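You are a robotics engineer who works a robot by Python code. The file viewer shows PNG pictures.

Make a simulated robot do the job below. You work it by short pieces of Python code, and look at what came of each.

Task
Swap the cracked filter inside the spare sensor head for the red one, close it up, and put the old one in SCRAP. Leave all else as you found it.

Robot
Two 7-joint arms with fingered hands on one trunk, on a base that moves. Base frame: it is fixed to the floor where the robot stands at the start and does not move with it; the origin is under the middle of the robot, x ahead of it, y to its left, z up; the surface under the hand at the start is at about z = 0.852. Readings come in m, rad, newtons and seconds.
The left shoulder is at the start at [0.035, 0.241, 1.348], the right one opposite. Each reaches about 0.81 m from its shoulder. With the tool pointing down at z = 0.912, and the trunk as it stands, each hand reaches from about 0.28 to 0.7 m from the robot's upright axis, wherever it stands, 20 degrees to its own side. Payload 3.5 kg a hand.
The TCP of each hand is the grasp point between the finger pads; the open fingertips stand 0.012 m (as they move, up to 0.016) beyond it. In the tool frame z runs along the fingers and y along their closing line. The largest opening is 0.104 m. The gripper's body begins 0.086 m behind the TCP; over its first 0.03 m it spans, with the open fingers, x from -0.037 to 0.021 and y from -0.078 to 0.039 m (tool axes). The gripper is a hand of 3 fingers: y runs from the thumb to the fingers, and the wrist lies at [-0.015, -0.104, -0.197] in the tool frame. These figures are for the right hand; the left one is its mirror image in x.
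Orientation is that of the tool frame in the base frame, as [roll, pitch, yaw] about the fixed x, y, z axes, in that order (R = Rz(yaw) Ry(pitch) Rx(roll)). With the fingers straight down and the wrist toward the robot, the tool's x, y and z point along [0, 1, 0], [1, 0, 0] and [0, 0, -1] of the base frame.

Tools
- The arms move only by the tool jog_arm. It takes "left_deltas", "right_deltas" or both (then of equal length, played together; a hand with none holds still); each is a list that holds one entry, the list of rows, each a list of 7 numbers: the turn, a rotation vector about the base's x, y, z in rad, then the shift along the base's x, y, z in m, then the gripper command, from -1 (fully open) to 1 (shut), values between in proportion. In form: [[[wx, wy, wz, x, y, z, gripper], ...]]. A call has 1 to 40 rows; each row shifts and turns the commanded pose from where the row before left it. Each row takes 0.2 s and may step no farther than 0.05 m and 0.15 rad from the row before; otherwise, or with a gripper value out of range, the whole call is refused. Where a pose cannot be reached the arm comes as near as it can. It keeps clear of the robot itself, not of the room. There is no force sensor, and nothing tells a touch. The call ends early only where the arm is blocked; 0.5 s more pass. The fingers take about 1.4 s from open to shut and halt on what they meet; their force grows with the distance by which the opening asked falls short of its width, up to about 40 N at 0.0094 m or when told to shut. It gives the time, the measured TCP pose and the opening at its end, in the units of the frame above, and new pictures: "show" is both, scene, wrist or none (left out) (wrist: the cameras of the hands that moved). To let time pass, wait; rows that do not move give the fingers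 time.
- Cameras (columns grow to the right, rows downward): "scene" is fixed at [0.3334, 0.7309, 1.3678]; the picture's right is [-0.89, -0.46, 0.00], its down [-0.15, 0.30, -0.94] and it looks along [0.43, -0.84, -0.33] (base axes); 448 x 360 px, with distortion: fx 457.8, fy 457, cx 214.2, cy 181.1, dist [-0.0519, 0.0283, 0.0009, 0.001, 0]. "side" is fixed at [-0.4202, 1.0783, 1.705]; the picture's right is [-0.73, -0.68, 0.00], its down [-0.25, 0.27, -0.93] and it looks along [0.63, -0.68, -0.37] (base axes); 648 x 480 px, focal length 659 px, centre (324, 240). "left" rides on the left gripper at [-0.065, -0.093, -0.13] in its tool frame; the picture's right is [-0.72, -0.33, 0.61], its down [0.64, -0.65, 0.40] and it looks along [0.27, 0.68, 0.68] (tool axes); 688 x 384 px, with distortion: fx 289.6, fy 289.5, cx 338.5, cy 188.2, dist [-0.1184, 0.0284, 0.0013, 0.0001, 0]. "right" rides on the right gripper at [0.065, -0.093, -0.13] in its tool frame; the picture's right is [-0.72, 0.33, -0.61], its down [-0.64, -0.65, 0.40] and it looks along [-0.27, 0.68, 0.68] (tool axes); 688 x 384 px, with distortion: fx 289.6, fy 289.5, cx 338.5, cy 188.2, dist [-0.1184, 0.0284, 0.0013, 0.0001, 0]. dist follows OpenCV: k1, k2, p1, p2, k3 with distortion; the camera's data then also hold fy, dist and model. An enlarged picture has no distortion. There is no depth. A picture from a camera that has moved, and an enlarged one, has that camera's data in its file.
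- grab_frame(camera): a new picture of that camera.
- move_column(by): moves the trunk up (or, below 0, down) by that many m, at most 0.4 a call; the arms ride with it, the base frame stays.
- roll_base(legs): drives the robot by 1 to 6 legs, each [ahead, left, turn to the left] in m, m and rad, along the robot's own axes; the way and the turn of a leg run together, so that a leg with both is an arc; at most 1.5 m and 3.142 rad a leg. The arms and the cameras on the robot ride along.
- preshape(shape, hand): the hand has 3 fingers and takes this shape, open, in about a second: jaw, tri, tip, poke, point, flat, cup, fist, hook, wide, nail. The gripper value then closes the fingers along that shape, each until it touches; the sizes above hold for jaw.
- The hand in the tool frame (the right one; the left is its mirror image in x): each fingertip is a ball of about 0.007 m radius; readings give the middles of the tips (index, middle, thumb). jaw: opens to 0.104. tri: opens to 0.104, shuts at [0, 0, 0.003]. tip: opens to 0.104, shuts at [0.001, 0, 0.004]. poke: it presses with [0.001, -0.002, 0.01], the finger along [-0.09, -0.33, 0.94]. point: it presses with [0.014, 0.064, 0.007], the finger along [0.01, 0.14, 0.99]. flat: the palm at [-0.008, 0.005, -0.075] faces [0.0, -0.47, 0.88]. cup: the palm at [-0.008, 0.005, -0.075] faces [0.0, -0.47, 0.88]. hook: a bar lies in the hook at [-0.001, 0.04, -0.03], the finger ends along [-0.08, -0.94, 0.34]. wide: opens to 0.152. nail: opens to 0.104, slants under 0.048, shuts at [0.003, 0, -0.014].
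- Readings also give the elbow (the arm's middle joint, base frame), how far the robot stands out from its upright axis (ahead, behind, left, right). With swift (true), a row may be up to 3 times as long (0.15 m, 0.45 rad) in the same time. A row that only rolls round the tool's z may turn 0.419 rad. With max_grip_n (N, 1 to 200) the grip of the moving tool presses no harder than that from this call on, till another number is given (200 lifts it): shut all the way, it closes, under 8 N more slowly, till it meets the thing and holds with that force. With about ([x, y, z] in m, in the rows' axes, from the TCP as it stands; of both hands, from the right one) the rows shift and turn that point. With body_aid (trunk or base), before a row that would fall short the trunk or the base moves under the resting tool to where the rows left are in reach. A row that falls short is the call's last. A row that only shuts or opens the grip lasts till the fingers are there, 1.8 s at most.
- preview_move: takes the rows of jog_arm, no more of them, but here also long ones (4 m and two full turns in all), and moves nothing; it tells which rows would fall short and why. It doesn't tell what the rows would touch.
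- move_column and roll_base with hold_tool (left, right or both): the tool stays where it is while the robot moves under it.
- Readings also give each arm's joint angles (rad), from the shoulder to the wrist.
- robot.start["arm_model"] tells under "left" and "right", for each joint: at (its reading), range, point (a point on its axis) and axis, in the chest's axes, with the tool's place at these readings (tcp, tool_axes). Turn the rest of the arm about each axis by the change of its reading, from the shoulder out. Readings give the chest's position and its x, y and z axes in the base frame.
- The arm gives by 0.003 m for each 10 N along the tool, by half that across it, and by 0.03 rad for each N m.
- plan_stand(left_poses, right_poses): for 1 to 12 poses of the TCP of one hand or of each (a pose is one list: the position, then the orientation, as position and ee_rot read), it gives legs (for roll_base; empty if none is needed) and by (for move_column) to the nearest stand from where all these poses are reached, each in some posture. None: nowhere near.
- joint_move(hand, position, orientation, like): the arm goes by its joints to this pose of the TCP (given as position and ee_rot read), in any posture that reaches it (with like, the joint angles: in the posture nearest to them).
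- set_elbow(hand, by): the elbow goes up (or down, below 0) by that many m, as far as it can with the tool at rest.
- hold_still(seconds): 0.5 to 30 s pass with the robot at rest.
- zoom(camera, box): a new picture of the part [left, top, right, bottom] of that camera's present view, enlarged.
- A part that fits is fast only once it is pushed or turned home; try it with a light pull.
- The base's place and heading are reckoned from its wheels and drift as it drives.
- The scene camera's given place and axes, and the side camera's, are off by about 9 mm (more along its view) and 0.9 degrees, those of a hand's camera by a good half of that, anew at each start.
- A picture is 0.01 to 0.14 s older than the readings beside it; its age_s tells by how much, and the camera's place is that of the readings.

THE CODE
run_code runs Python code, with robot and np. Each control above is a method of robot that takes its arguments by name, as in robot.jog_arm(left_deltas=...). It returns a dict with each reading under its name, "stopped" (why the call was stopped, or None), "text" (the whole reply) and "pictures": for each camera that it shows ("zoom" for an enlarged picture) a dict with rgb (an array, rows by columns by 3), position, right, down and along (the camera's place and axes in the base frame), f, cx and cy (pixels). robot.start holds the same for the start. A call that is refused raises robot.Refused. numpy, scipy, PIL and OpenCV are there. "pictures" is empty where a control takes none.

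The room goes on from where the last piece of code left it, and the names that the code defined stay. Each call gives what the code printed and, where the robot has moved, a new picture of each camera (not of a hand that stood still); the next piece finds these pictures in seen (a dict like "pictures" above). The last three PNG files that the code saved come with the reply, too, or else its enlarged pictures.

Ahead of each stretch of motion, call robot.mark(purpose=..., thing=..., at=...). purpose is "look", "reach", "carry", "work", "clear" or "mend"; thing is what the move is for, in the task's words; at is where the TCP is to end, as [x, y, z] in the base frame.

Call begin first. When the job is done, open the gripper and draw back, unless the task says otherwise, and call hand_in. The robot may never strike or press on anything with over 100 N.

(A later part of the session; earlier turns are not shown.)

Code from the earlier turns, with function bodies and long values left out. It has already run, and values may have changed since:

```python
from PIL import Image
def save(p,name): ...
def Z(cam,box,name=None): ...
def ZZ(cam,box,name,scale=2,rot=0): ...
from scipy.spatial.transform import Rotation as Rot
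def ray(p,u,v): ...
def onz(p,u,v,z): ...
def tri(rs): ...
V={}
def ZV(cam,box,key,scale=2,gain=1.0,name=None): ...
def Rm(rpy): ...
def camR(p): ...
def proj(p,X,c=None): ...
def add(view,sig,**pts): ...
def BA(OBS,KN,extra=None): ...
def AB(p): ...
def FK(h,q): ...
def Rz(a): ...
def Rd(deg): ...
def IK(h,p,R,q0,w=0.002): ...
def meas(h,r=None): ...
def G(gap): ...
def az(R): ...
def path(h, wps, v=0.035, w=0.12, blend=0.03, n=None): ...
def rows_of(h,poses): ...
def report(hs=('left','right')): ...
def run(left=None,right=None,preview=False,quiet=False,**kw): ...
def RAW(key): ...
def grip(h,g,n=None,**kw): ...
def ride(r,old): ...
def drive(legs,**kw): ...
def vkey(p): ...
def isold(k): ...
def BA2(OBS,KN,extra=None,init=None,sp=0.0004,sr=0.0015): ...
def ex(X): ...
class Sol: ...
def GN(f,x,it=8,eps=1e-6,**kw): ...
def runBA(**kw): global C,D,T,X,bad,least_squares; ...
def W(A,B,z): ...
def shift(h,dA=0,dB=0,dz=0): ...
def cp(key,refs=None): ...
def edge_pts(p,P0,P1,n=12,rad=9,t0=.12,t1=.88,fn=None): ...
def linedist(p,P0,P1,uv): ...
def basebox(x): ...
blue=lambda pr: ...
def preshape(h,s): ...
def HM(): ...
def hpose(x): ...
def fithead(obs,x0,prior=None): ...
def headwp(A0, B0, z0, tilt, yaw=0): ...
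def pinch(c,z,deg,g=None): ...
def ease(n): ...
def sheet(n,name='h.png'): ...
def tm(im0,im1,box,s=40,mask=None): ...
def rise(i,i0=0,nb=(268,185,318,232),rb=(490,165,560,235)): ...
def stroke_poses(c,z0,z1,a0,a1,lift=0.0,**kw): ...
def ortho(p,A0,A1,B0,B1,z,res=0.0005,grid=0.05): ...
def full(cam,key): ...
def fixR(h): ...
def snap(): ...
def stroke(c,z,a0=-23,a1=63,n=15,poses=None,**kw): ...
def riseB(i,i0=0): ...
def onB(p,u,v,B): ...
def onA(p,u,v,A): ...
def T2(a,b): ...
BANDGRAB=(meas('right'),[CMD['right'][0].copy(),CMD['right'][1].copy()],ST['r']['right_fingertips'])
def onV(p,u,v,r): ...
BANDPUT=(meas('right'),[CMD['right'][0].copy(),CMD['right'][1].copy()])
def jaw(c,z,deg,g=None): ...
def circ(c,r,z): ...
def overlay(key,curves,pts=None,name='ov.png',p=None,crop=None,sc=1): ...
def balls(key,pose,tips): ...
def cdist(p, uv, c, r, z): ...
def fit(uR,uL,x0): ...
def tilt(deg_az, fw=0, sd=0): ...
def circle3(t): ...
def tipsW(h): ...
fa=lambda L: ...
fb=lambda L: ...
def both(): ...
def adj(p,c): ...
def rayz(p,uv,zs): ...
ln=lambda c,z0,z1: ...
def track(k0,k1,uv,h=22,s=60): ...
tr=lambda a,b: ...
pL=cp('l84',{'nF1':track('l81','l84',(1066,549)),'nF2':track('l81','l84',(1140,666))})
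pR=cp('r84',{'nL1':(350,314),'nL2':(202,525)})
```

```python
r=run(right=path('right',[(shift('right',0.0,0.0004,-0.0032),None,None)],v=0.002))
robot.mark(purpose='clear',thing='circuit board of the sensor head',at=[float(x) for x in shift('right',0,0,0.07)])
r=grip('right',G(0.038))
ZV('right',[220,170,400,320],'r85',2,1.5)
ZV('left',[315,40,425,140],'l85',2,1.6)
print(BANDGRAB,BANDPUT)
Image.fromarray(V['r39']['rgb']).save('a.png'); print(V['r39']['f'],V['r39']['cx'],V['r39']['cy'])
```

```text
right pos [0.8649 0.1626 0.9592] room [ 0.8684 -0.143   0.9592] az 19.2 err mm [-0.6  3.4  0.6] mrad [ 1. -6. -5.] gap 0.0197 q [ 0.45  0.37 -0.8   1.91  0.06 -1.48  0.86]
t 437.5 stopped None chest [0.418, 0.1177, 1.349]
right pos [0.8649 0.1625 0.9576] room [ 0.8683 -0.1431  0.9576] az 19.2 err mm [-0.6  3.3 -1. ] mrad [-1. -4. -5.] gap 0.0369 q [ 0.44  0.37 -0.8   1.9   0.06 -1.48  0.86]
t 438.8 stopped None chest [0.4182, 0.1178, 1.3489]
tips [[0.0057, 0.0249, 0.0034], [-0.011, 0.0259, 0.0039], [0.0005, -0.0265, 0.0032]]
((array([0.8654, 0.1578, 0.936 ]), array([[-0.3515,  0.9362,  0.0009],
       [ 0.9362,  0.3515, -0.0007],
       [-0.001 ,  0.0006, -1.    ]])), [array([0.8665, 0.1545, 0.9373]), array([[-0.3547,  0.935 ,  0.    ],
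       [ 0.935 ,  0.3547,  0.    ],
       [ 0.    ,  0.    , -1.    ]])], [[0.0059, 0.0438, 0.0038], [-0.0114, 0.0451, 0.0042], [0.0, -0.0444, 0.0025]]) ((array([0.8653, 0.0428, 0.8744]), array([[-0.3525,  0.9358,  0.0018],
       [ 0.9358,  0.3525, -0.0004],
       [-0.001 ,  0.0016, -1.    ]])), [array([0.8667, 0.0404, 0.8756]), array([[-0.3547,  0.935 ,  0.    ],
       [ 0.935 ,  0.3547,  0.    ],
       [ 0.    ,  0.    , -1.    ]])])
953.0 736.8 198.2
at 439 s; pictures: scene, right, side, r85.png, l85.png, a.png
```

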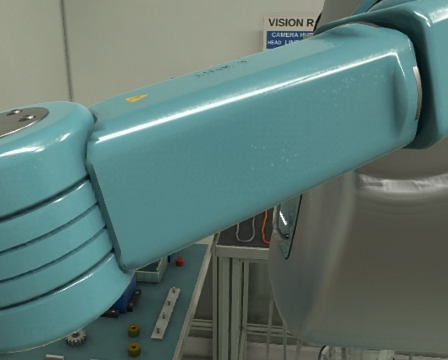

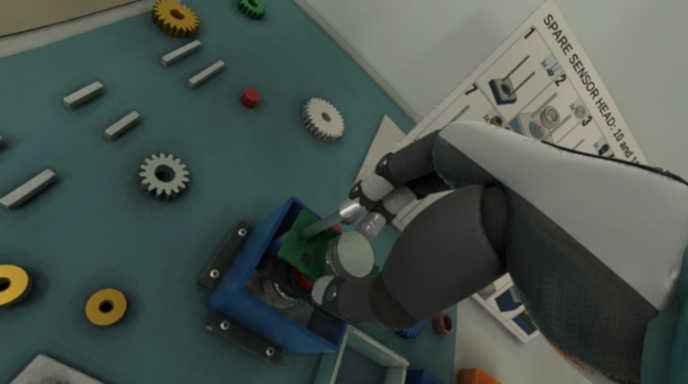

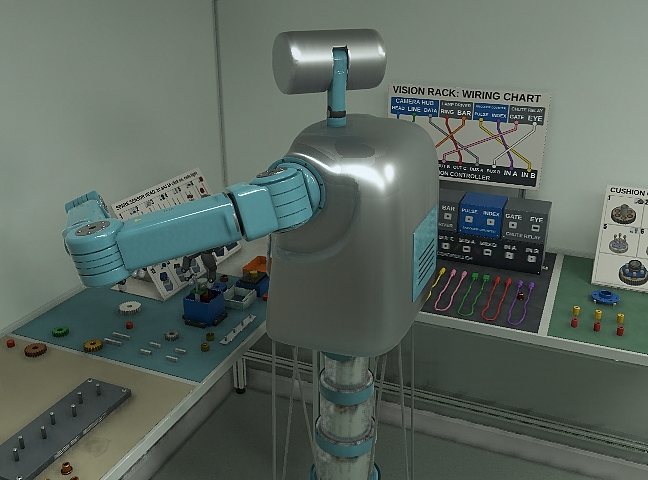

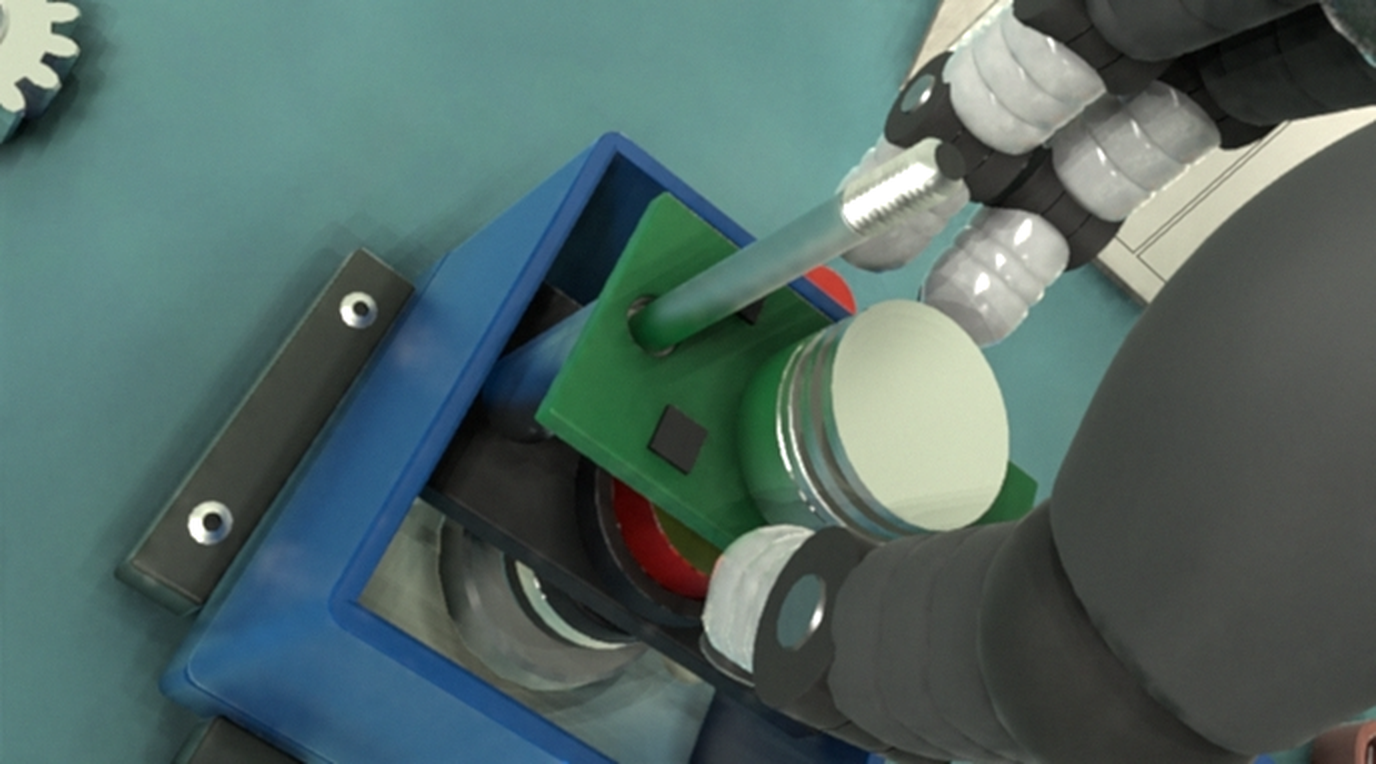

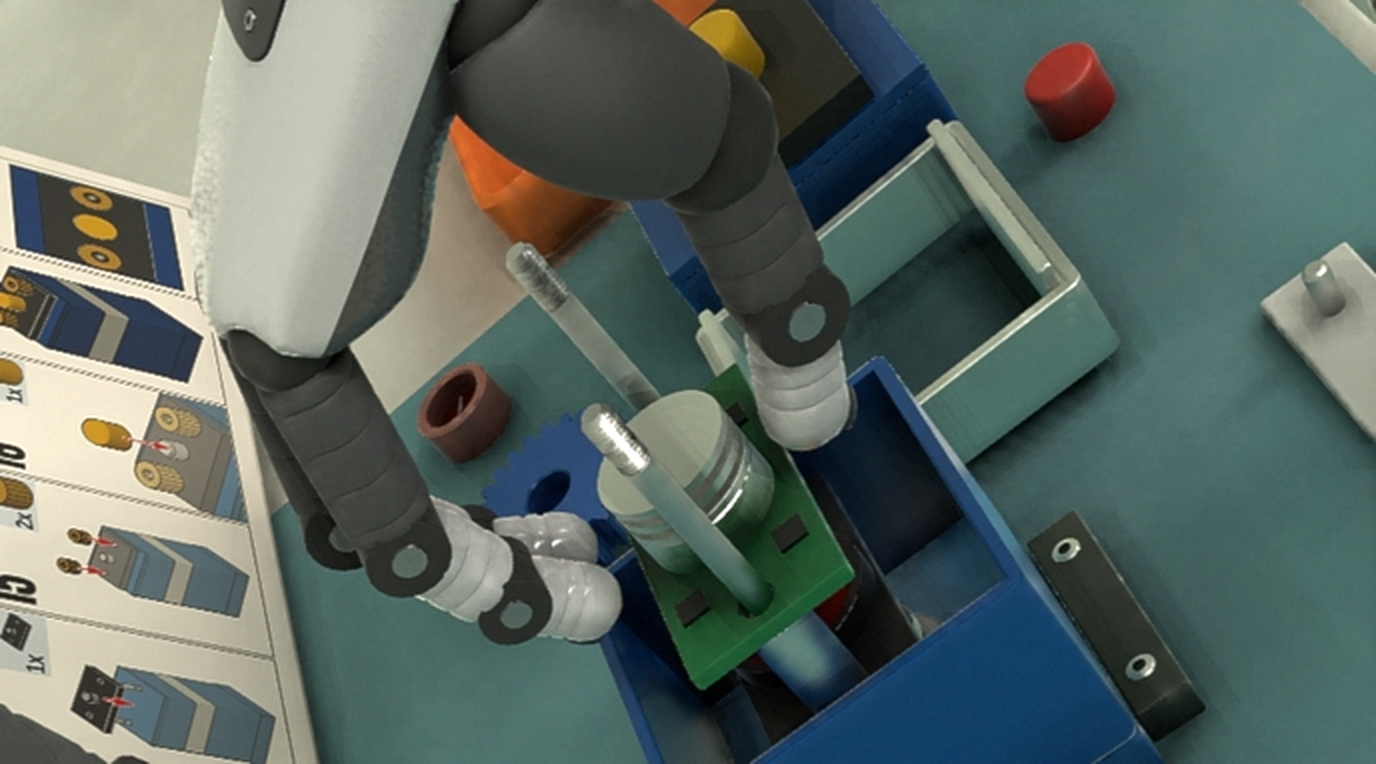

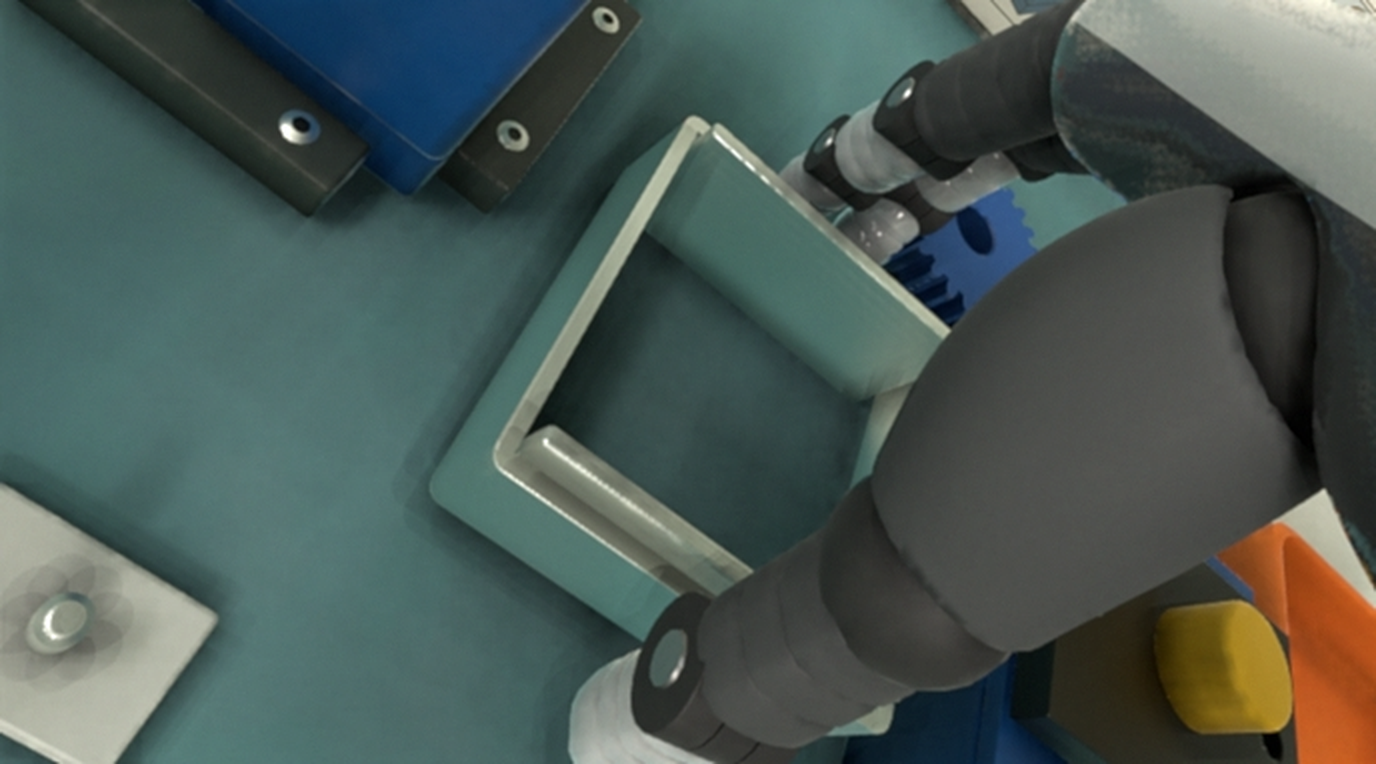

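```python
pR=cp('r85',{'nL1':(358,310),'nL2':(209,522)}); pL=cp('l85',{'nF1':(1066,549),'nF2':(1140,666)})
print('c1',T2((666,193),(694,675)),'c2',T2((549,411),(846,560)),'k2',T2((678,438),(790,533)))
tR=[(832,380),(838,335),(860,308),(895,300),(940,315),(985,365),(1008,430),(1000,490),(965,526),(925,528),(880,500),(845,440)]
tL=[(598,480),(630,422),(660,398),(695,391),(718,405),(722,430),(705,465),(610,508)]
s=GN(lambda x:np.r_[cdist(pR,tR,x[:2],x[2],x[3]),cdist(pL,tL,x[:2],x[2],x[3])],[0.867,-0.148,0.013,0.965]); print(s.x.round(4),s.fun.round(0))
print([k for k in V if k[0]=='l'])
Image.fromarray(V['r43']['rgb']).save('a.png')
k=[k for k in ('l42','l41','l40','l43') if k in V][0]; Image.fromarray(V[k]['rgb']).save('b.png'); print(k)
```

```text
r85 refit [ 0.0021  0.0004  0.0007  0.0001 -0.0013  0.0003] 2.5
l85 refit [ 0.     -0.0003 -0.0001 -0.0001 -0.      0.    ] 0.2
c1 (array([ 0.8833, -0.1143,  0.9452]), np.float64(0.04)) c2 (array([ 0.8498, -0.1145,  0.9456]), np.float64(0.19)) k2 (array([ 0.8565, -0.1298,  0.9455]), np.float64(0.11))
[ 0.8677 -0.1488  0.0135  0.9637] [ 0.  5.  5. -1. -3. -3.  0.  1.  1.  0. -1. -3.  1.  0.  1. -1. -2.  0. -1. -1.]
['l1', 'l2', 'l3', 'l5', 'l6', 'l7', 'l8', 'l9', 'l10', 'l11', 'l12', 'l13', 'l14', 'l15', 'l16', 'l17', 'l18', 'lf', 'l21', 'l23', 'l25', 'l27', 'l29', 'l30', 'l31', 'l33', 'l36', 'l37', 'l42', 'l44', 'l45', 'l46', 'l48', 'l50', 'l51', 'l53', 'l54', 'l55', 'l56', 'l57', 'l58', 'l59', 'l63', 'l64', 'l65', 'l66', 'l67', 'l68', 'l69', 'l71', 'l72', 'l76', 'l77', 'l78', 'l79', 'l81', 'l82', 'l83', 'l84', 'l85']
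l42
at 439 s; pictures: a.png, b.png
```

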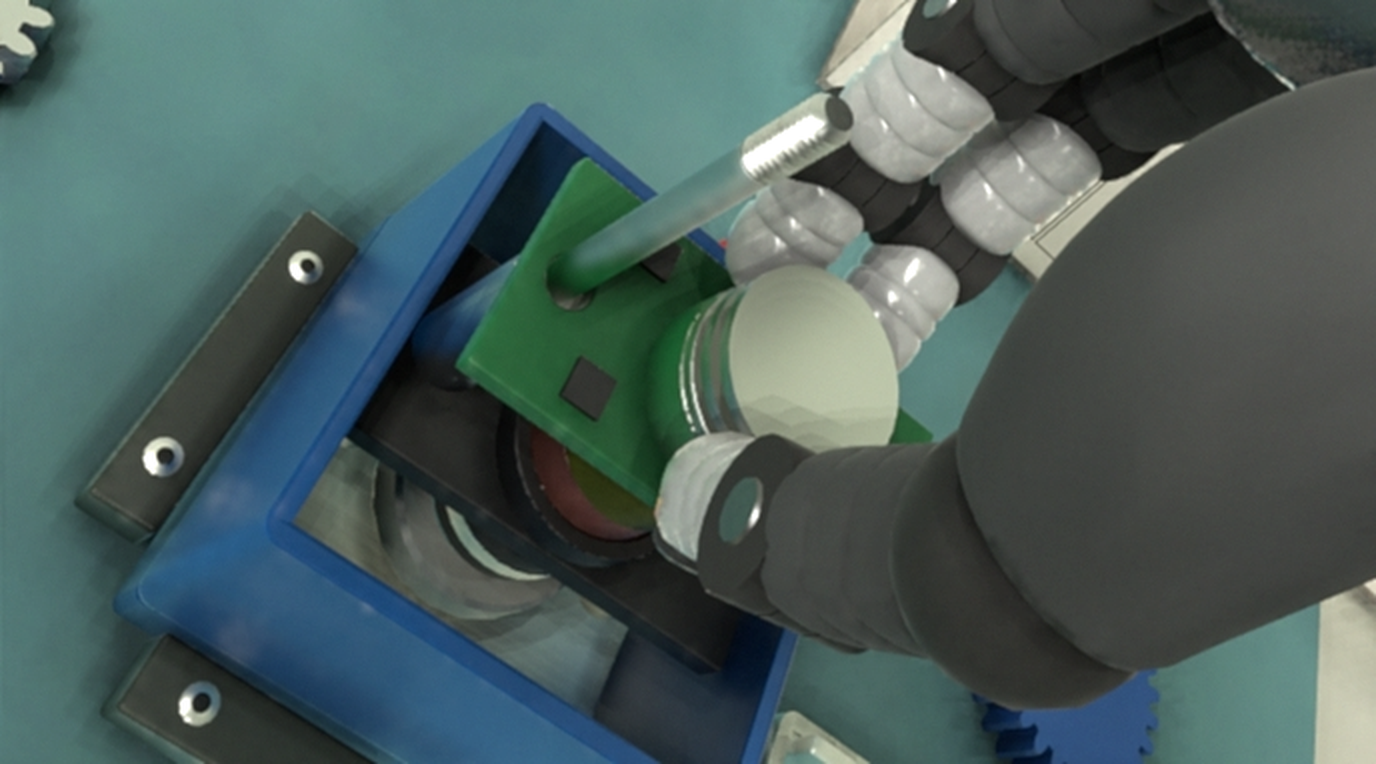

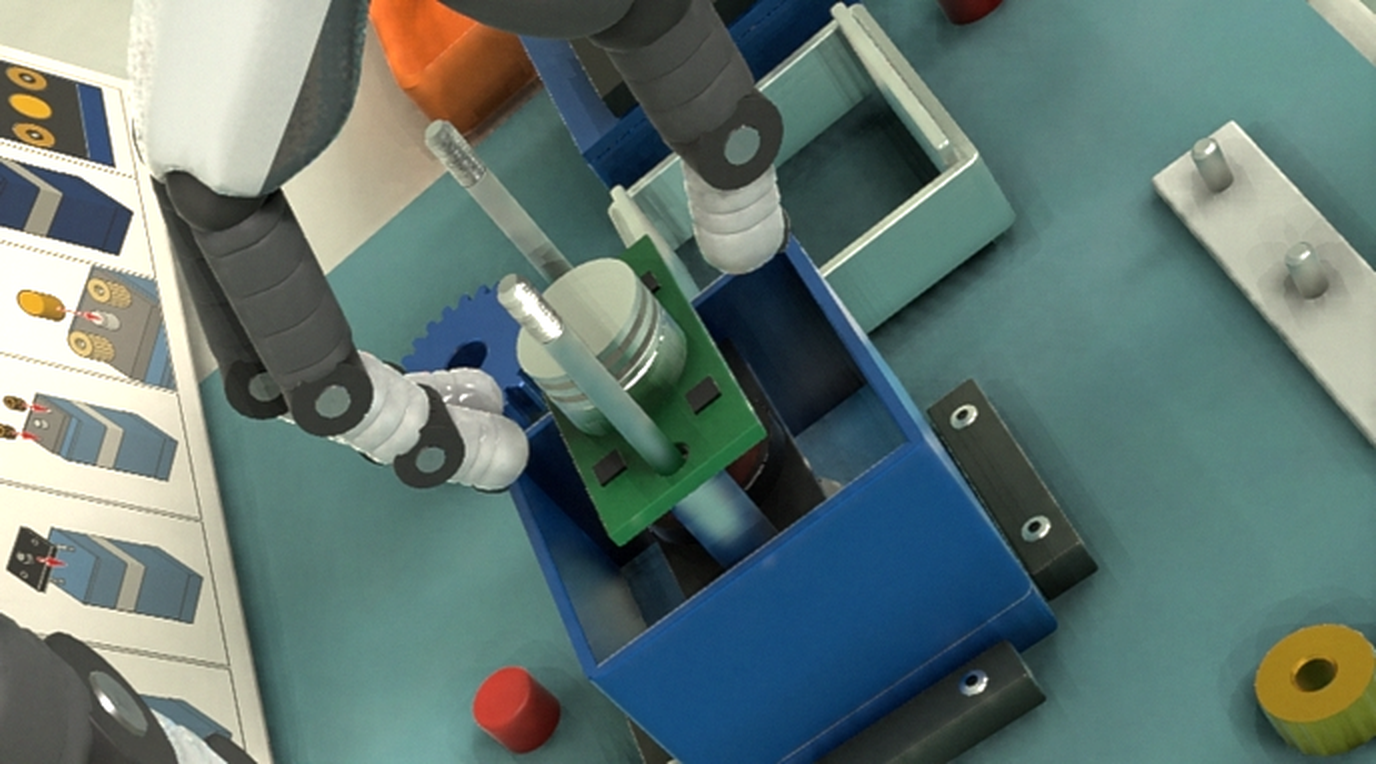

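```python
pb_,Rb_=BANDPUT[1]
robot.mark(purpose='reach',thing='band of the sensor head',at=[float(x) for x in pb_])
wps=[(shift('right',0,0,0.025),None,None),(shift('right',0,0,0.066),Rb_,G(0.05)),(W(0.842,-0.225,1.022),None,G(0.09)),(pb_+[0,0,0.08],None,G(0.1)),(pb_+[0,0,0.02],None,None)]
ps=path('right',wps,v=[0.015,0.025,0.03,0.03,0.022])
print(np.array([AB(p[0]) for p in ps]).round(3))
r=run(right=ps)
ZV('right',[180,130,450,360],'r86',2,1.4)
ZV('left',[335,50,425,130],'l86',2,1.6)
```

```text
[[ 0.868 -0.146  0.964]
 [ 0.868 -0.146  0.977]
 [ 0.868 -0.146  0.997]
 [ 0.866 -0.151  1.017]
 [ 0.86  -0.171  1.024]
 [ 0.85  -0.199  1.023]
 [ 0.842 -0.223  1.015]
 [ 0.836 -0.239  0.994]
 [ 0.831 -0.252  0.968]
 [ 0.828 -0.258  0.944]
 [ 0.828 -0.258  0.922]
 [ 0.828 -0.258  0.903]
 [ 0.828 -0.258  0.896]]
right pos [0.8648 0.0431 0.8939] room [ 0.8274 -0.2553  0.8939] az 20.8 err mm [-1.9  2.7 -1.7] mrad [-0. -5. -0.] gap 0.0977 q [ 0.16  0.67 -0.64  1.95  0.14 -1.13  0.82]
t 441.9 stopped None chest [0.4182, 0.1177, 1.3491]
at 442 s; pictures: scene, right, side, r86.png, l86.png
```

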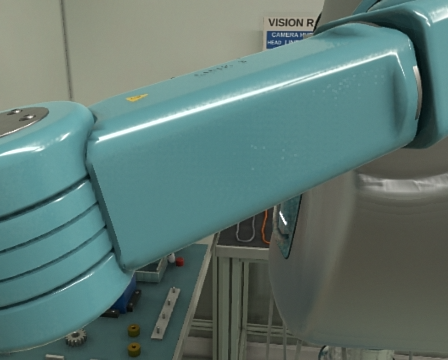

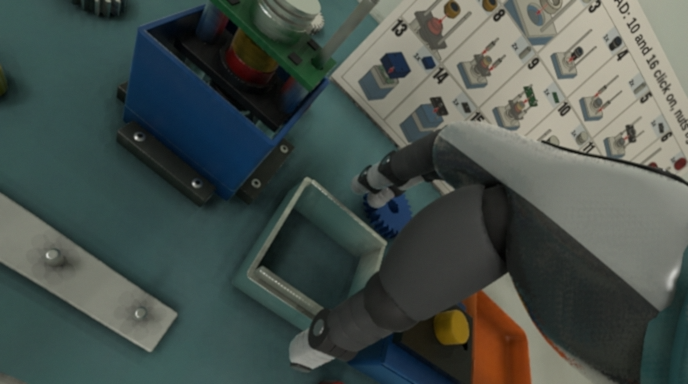

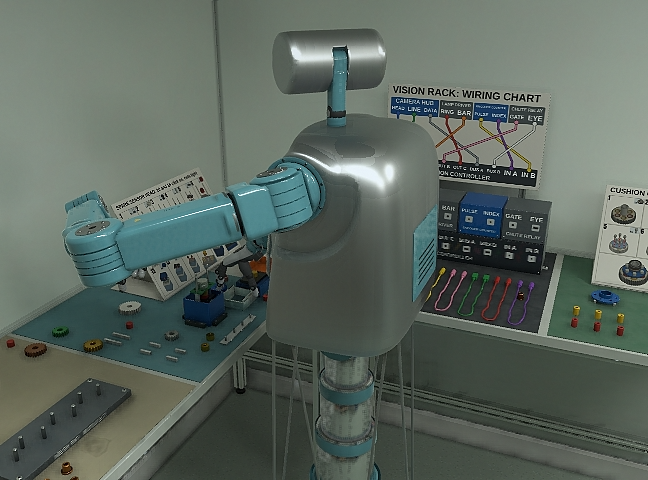

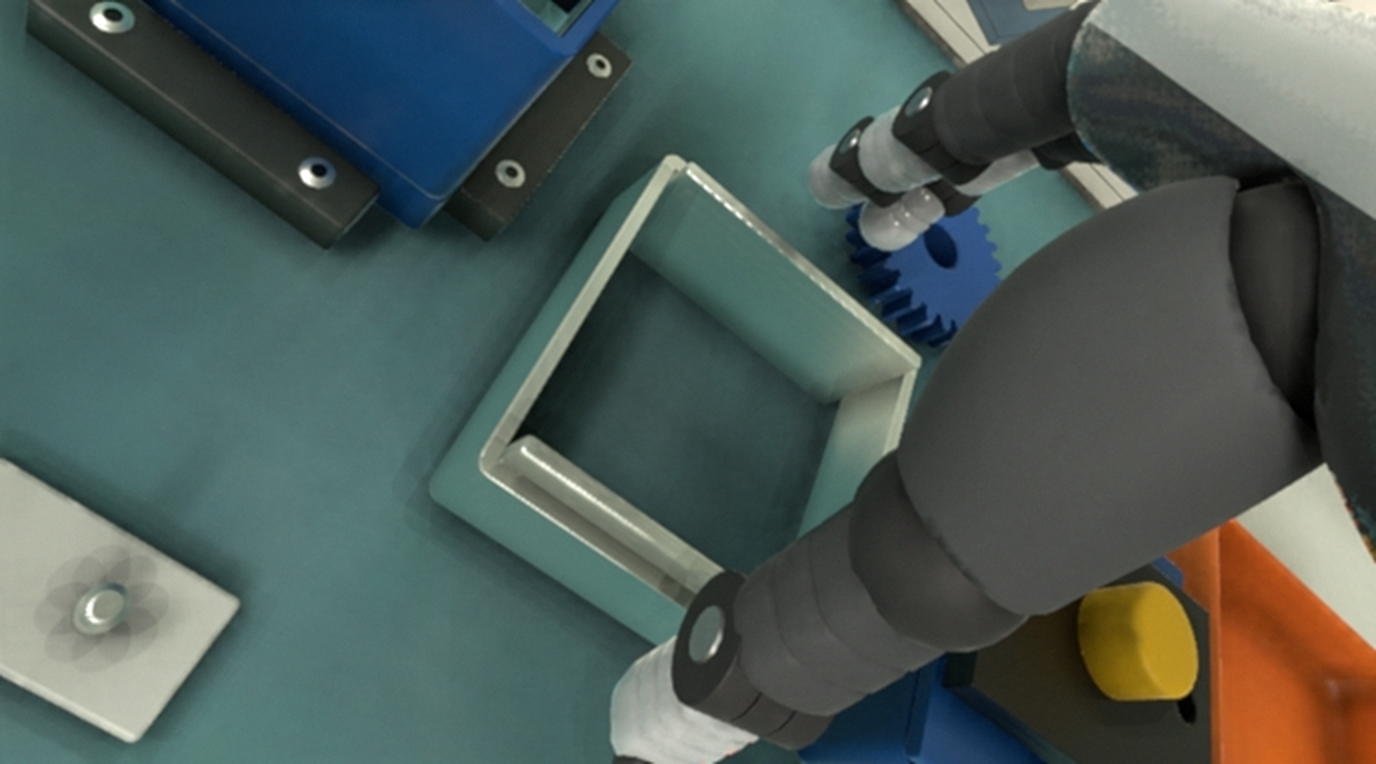

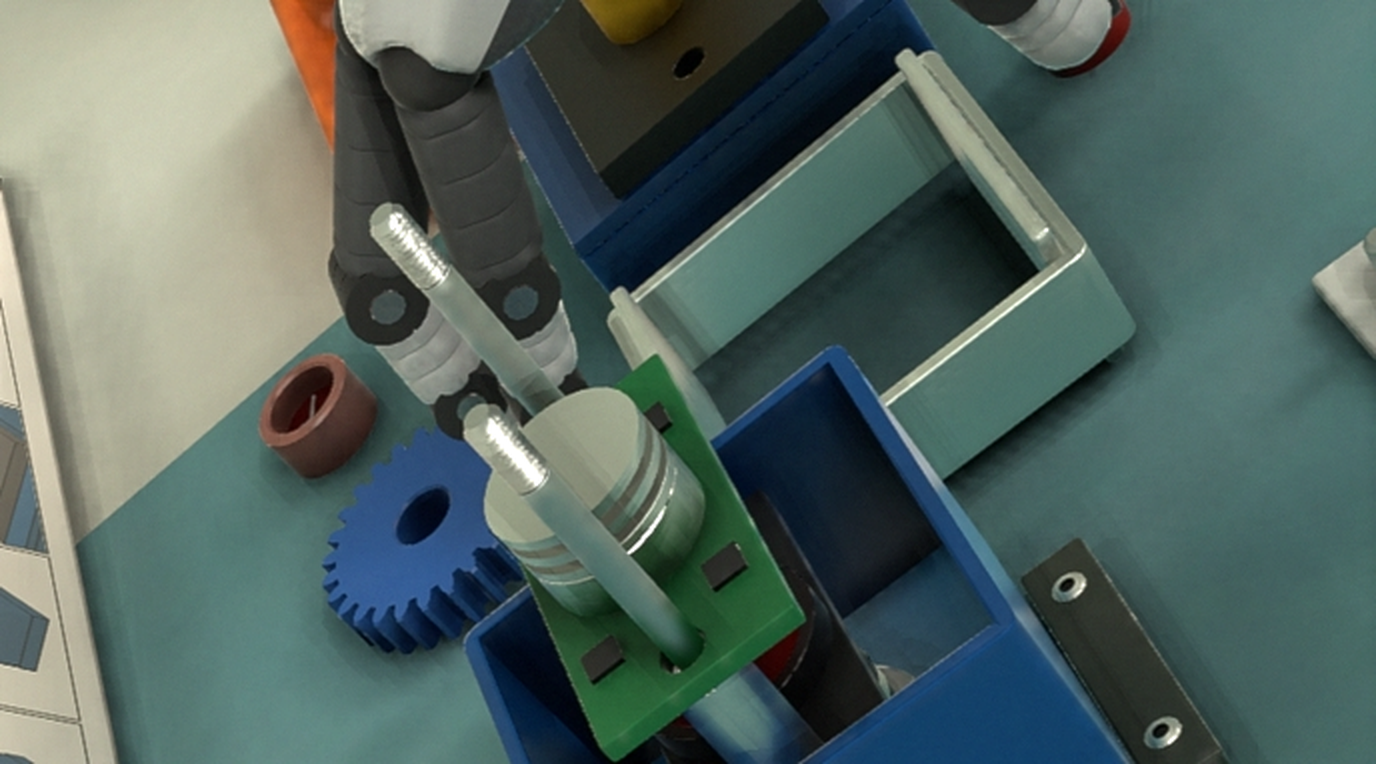

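```python
ZV('right',[190,0,350,130],'r87',2,1.8)
pg=pb_+W(0.0003,0,0)
ps=path('right',[(pg,None,G(0.088))],v=0.008)
r=run(right=ps+[(pg,Rb_,1.0)],max_grip_n=8)
print(tipsW('right'),r['right_fingertips'])
ZV('right',[180,130,450,360],'r88',2,1.4)
ZV('left',[335,50,425,130],'l88',2,1.6)
```

```text
right pos [0.866  0.0427 0.8736] room [ 0.8284 -0.2561  0.8736] az 20.8 err mm [-1.   2.2 -2. ] mrad [-0. -5. -0.] gap 0.0764 q [ 0.15  0.64 -0.65  1.88  0.11 -1.07  0.82]
t 445.0 stopped None chest [0.4181, 0.1177, 1.3491]
[[ 0.8699 -0.2497  0.8699]
 [ 0.8725 -0.2663  0.8697]
 [ 0.7814 -0.2565  0.8707]] [[0.0058, 0.0416, 0.0039], [-0.0108, 0.044, 0.0041], [0.0002, -0.047, 0.0027]]
at 445 s; pictures: scene, right, side, r87.png, r88.png, l88.png
```

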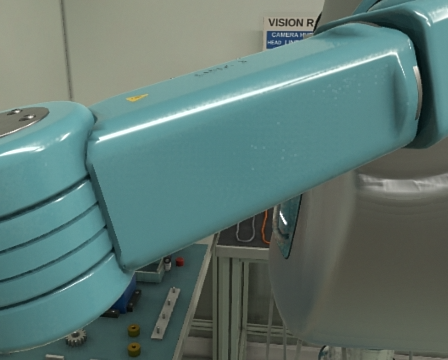

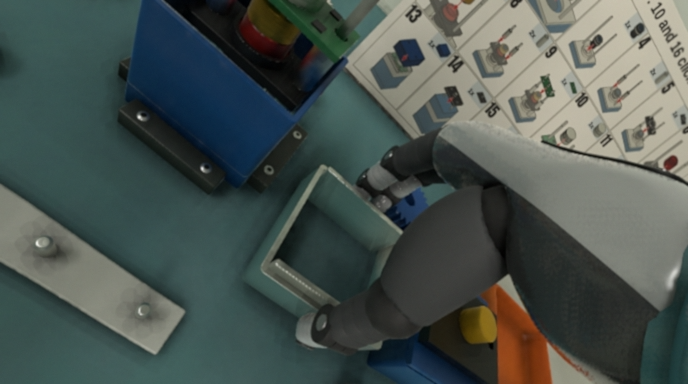

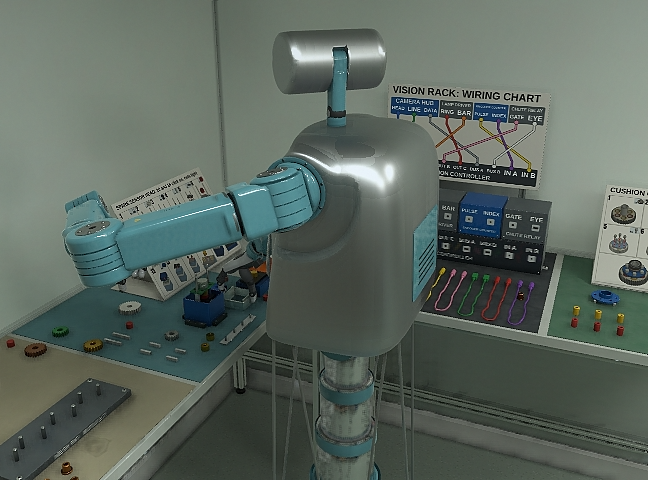

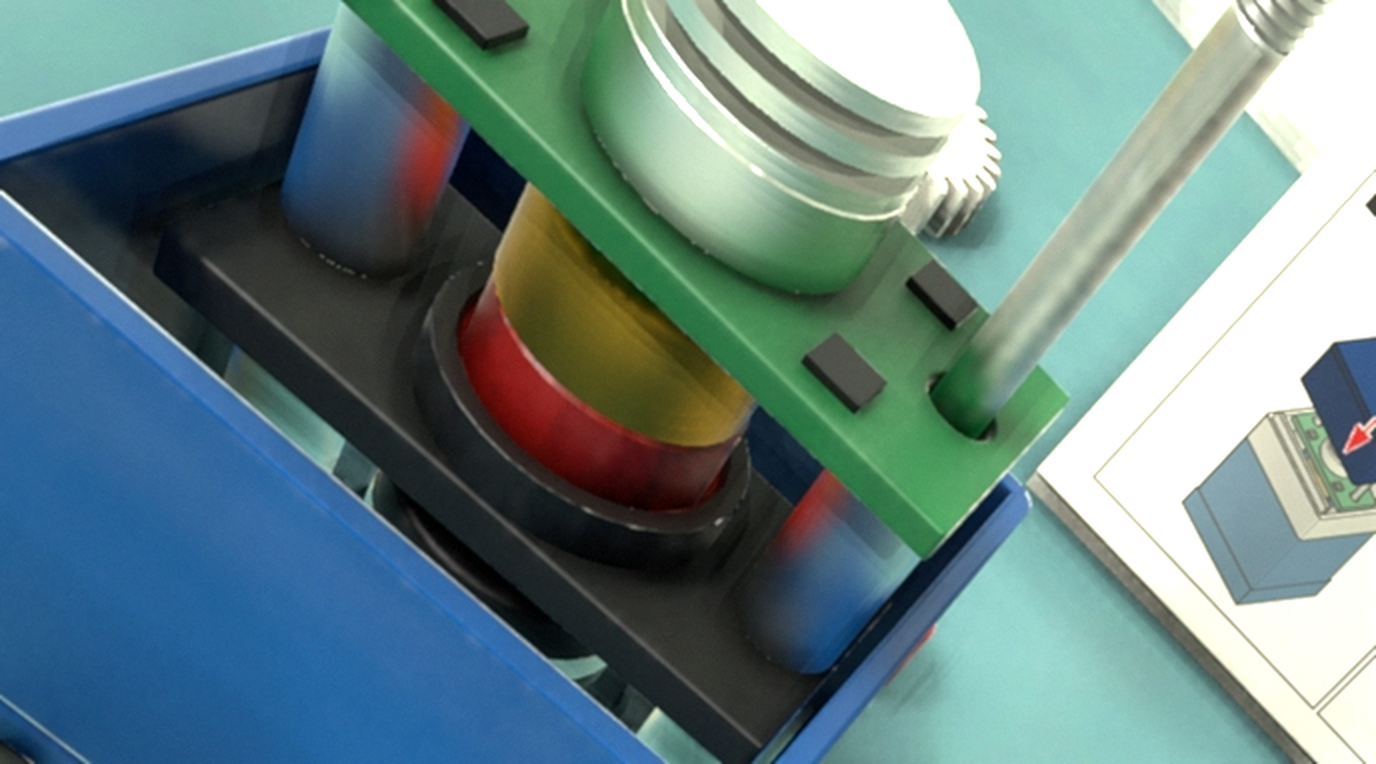

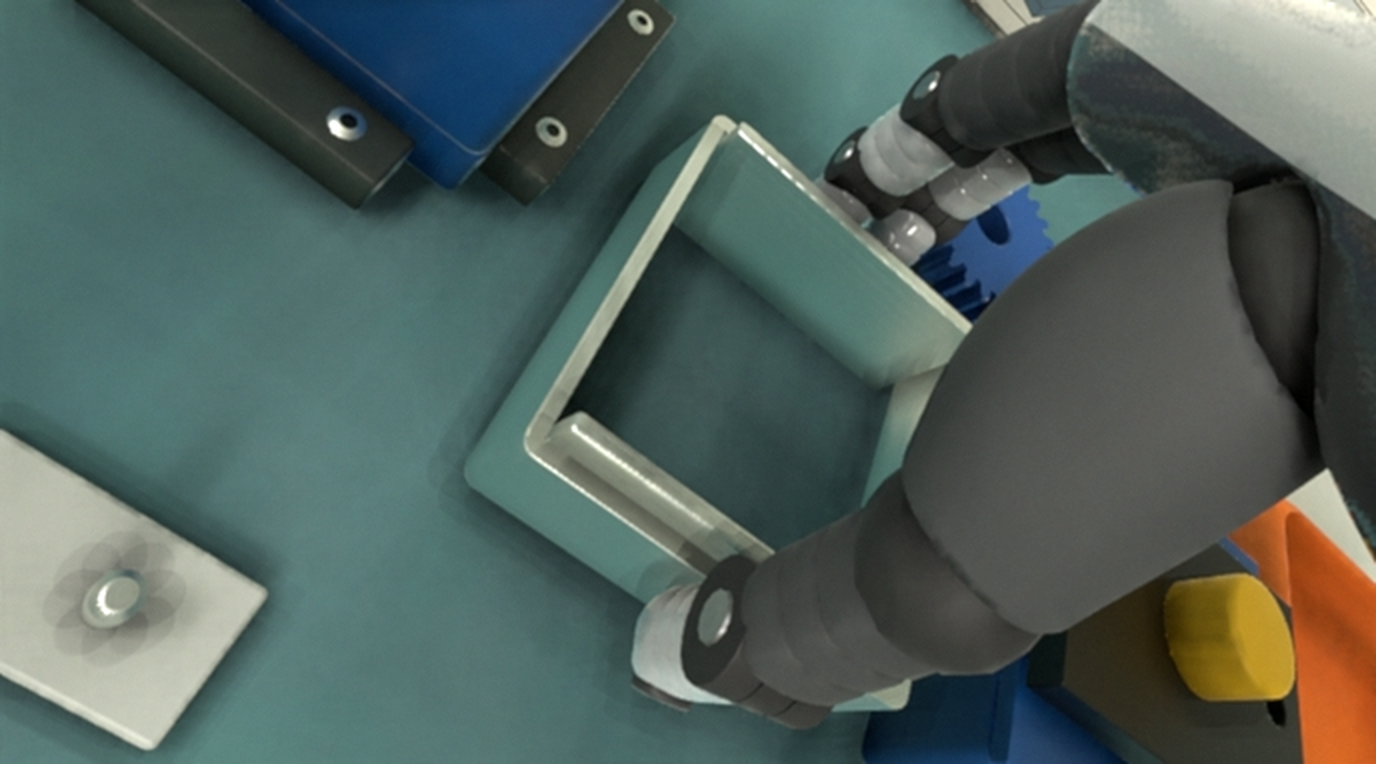

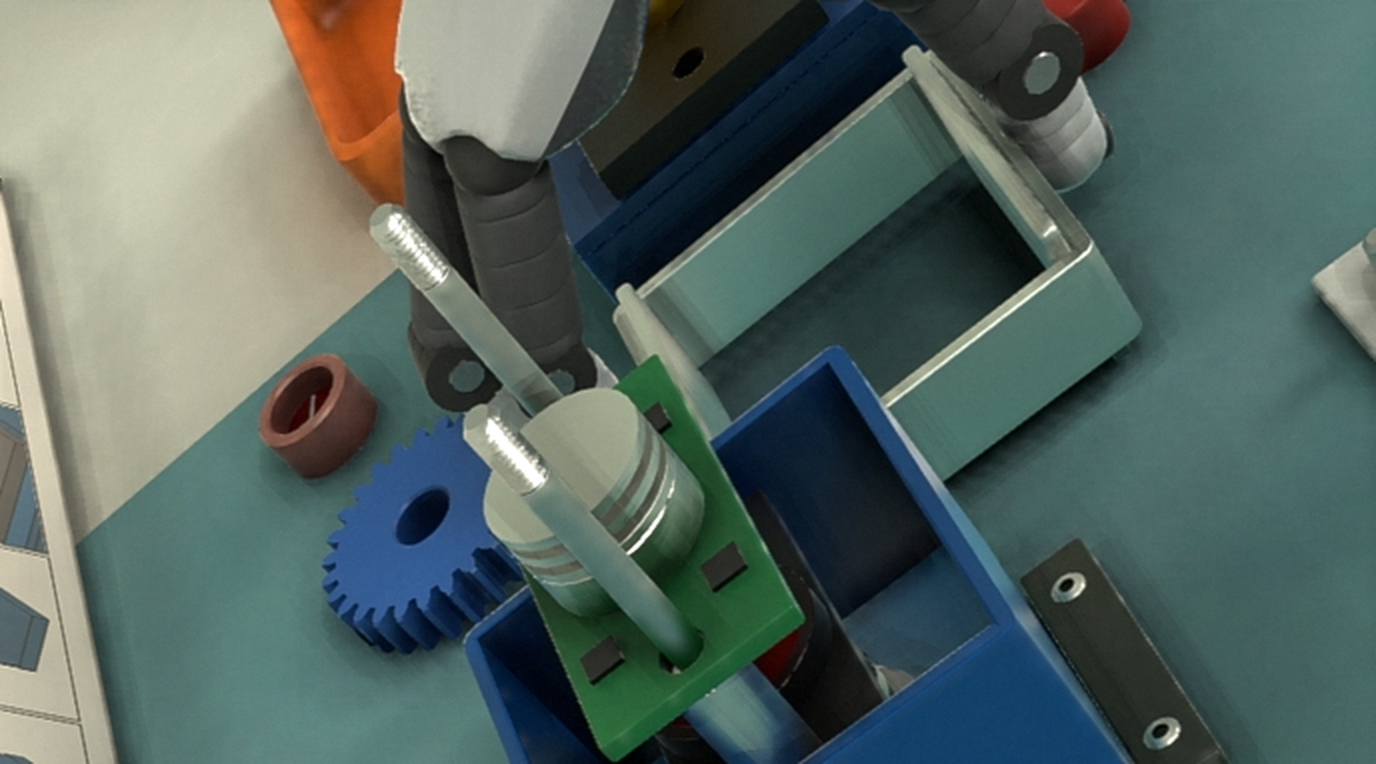

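```python
robot.mark(purpose='carry',thing='band of the sensor head',at=[float(x) for x in BANDGRAB[1][0]])
RB_=Rd(20.6); ph=W(0.8676,-0.1474,0.9675)-np.array([-0.001,0.0026,-0.001])
wps=[(shift('right',0,0,0.06),None,None),(W(0.832,-0.25,1.03),RB_,None),(W(0.85,-0.20,1.042),None,None),(ph+[0,0,0.07],None,None),(ph+[0,0,0.055],None,None),(ph,None,None)]
ps=path('right',wps,v=[0.02,0.03,0.025,0.02,0.008,0.013])
print(np.array([AB(p[0]) for p in ps]).round(3))
r=run(right=ps); print(r['right_fingertips'])
ZV('right',[190,140,440,370],'r89',2,1.4)
ZV('left',[335,60,435,160],'l89',2,1.6)
```

```text
[[ 0.829 -0.258  0.882]
 [ 0.829 -0.258  0.899]
 [ 0.829 -0.258  0.919]
 [ 0.829 -0.258  0.941]
 [ 0.83  -0.255  0.969]
 [ 0.831 -0.253  0.999]
 [ 0.833 -0.246  1.023]
 [ 0.84  -0.229  1.035]
 [ 0.847 -0.207  1.04 ]
 [ 0.855 -0.187  1.041]
 [ 0.861 -0.168  1.04 ]
 [ 0.866 -0.154  1.037]
 [ 0.868 -0.15   1.031]
 [ 0.868 -0.15   1.021]
 [ 0.868 -0.15   1.009]
 [ 0.868 -0.15   0.997]
 [ 0.868 -0.15   0.984]
 [ 0.868 -0.15   0.973]
 [ 0.868 -0.15   0.968]]
right pos [0.8665 0.1584 0.9658] room [ 0.8684 -0.1475  0.9658] az 20.6 err mm [-0.2  2.8 -2.7] mrad [-2. -0. -0.] gap 0.0757 q [ 0.47  0.4  -0.81  1.93  0.11 -1.49  0.86]
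t 449.2 stopped None chest [0.4182, 0.1177, 1.3493]
[[0.0049, 0.0414, 0.0042], [-0.0109, 0.0415, 0.0038], [0.001, -0.0471, 0.0032]]
at 449 s; pictures: scene, right, side, r89.png, l89.png
```

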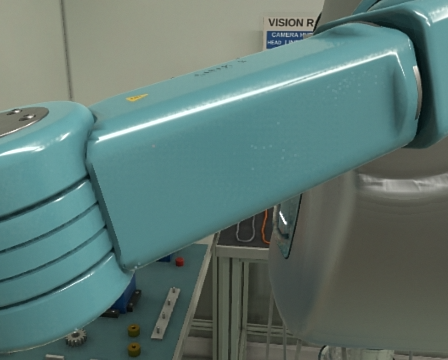

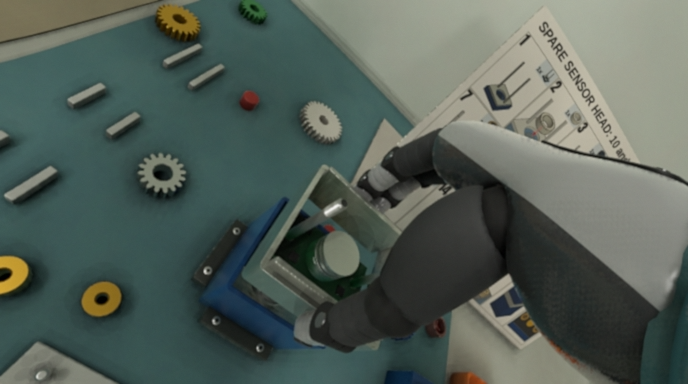

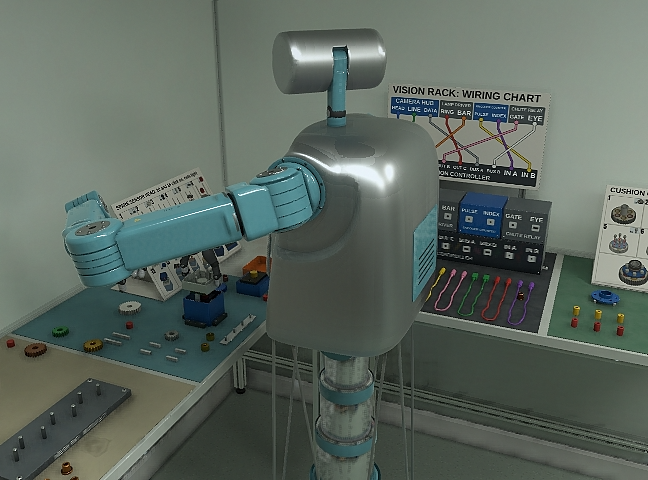

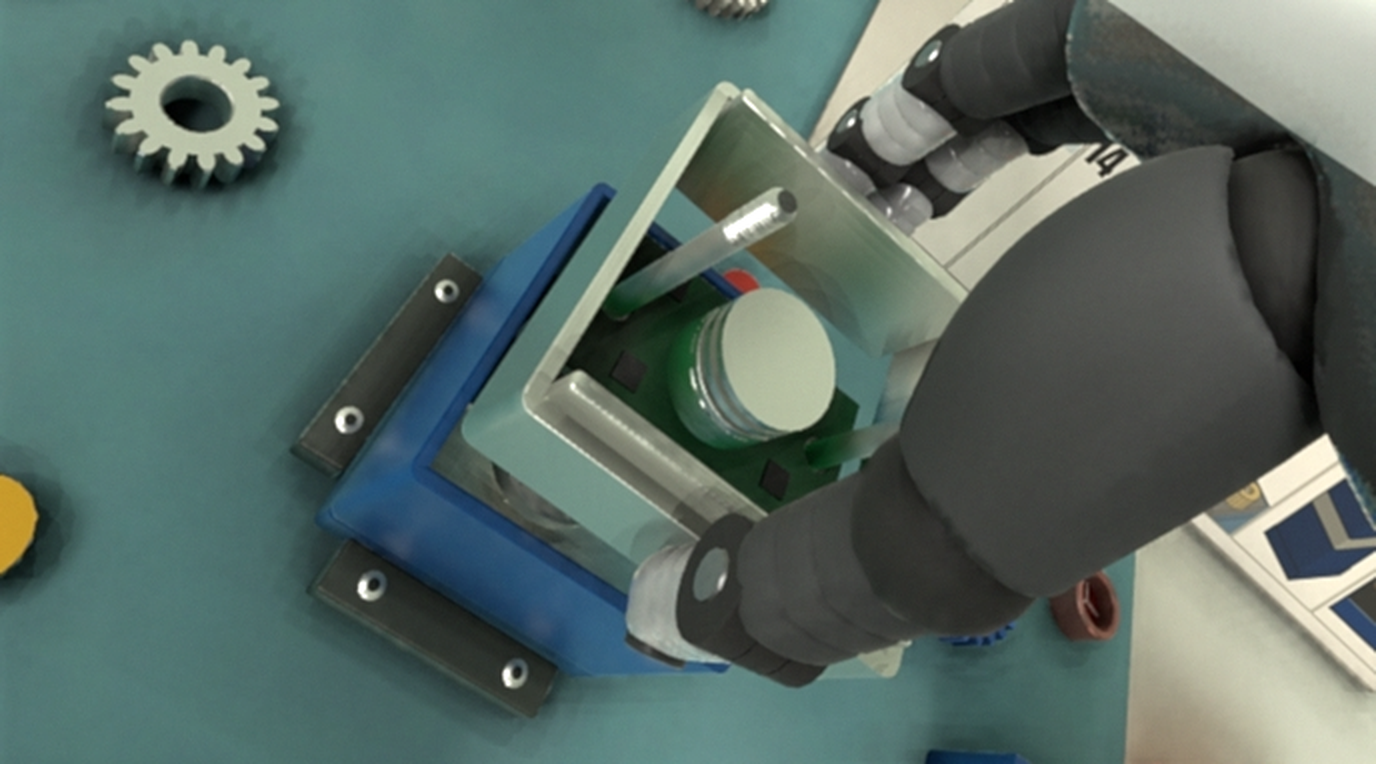

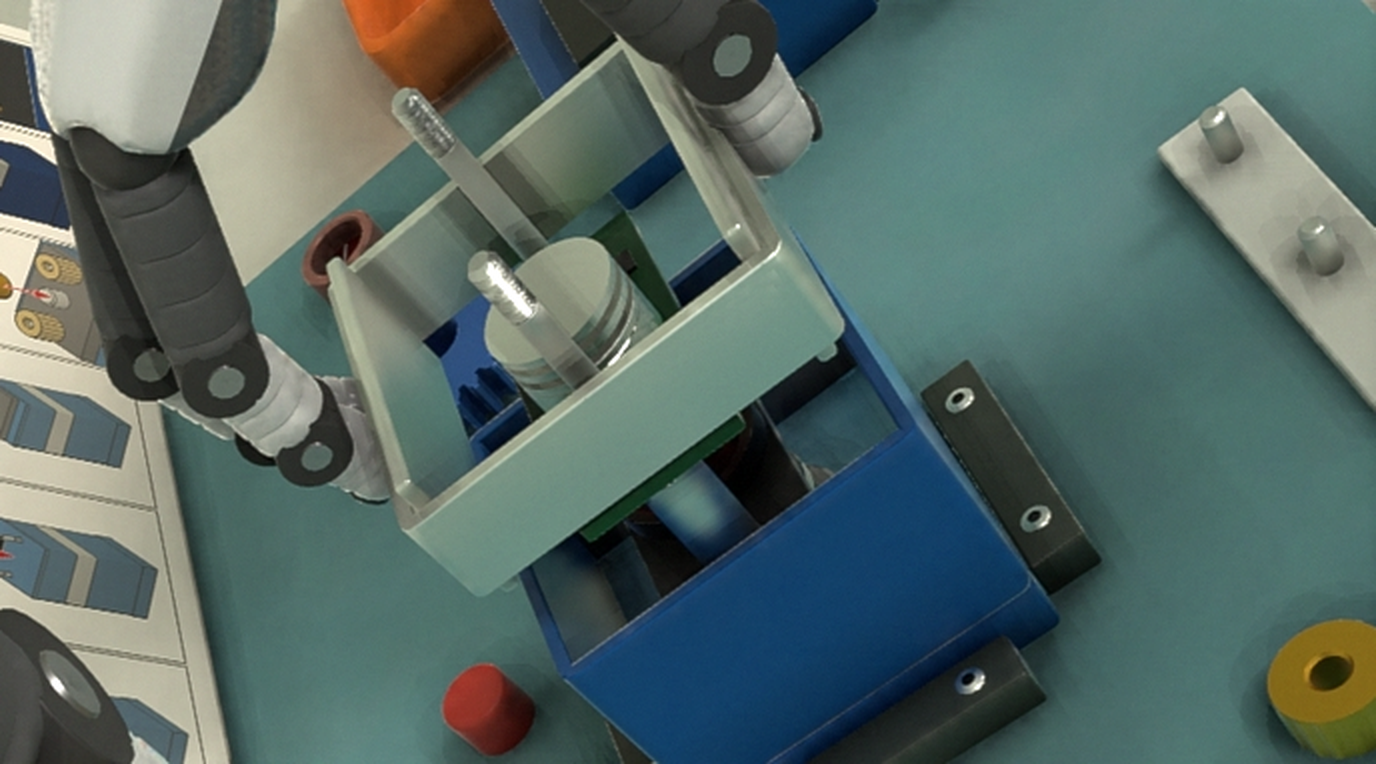

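```python
pR=cp('r89',{'nL1':(446,291),'nL2':(349,419),'nF2':(371,585),'nF1':(514,673)}); pL=cp('l89',{'nF1':(959,399),'nF2':(1035,518),'nL2':(970,682)})
def boxpt(x,a,b,dz):
    R=Rot.from_rotvec([x[4],x[5],0]).as_matrix()@Rz(x[3]); q=R@np.array([a,b,dz])+x[:3]; return W(*q)
def ldist(p,uv,P0,P1):
    a,b=proj(p,P0),proj(p,P1); t=(b-a)/np.linalg.norm(b-a); return np.array([np.cross(t,np.array(q)-a) for q in uv])
def E(name,h,dz=0):
    return {'L':((-h,h,dz),(h,h,dz)),'R':((-h,-h,dz),(h,-h,dz)),'F':((-h,-h,dz),(-h,h,dz)),'B':((h,-h,dz),(h,h,dz))}[name]
def fitbox(obs,x0,prior=None):
    # obs: (camera, side, half size, dz, points)
    def f(x):
        o=[ldist(p,uv,*[boxpt(x,*e) for e in E(n,h,dz)]) for p,n,h,dz,uv in obs]
        return np.r_[np.concatenate(o),x[4:6]/(prior or 0.05)]
    s=GN(f,x0); print(s.x[:3].round(4),'yaw %.2f rx %.2f ry %.2f'%tuple(np.degrees(s.x[3:6])),'res',s.fun.round(0)); return s.x
def boxcurves(x,h,dzs,col):
    out=[]
    for dz in dzs:
        for n in 'LRFB':
            a,b=[boxpt(x,*e) for e in E(n,h,dz)]; out.append((np.array([a+(b-a)*t for t in np.linspace(0,1,300)]),col))
    return out
Image.fromarray(V['r89']['rgb']).crop((390,60,990,700)).resize((1200,1280),Image.LANCZOS).save('a.png')
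Image.fromarray(V['l89']['rgb']).crop((310,20,950,720)).resize((1280,1400),Image.LANCZOS).save('b.png')
```

```text
r89 refit [ 0.0006  0.0016 -0.0006  0.0008 -0.0002  0.0003] 1.5
l89 refit [ 0.0003 -0.0003 -0.0001 -0.0001 -0.0001  0.    ] 0.5
at 449 s; pictures: a.png, b.png
```

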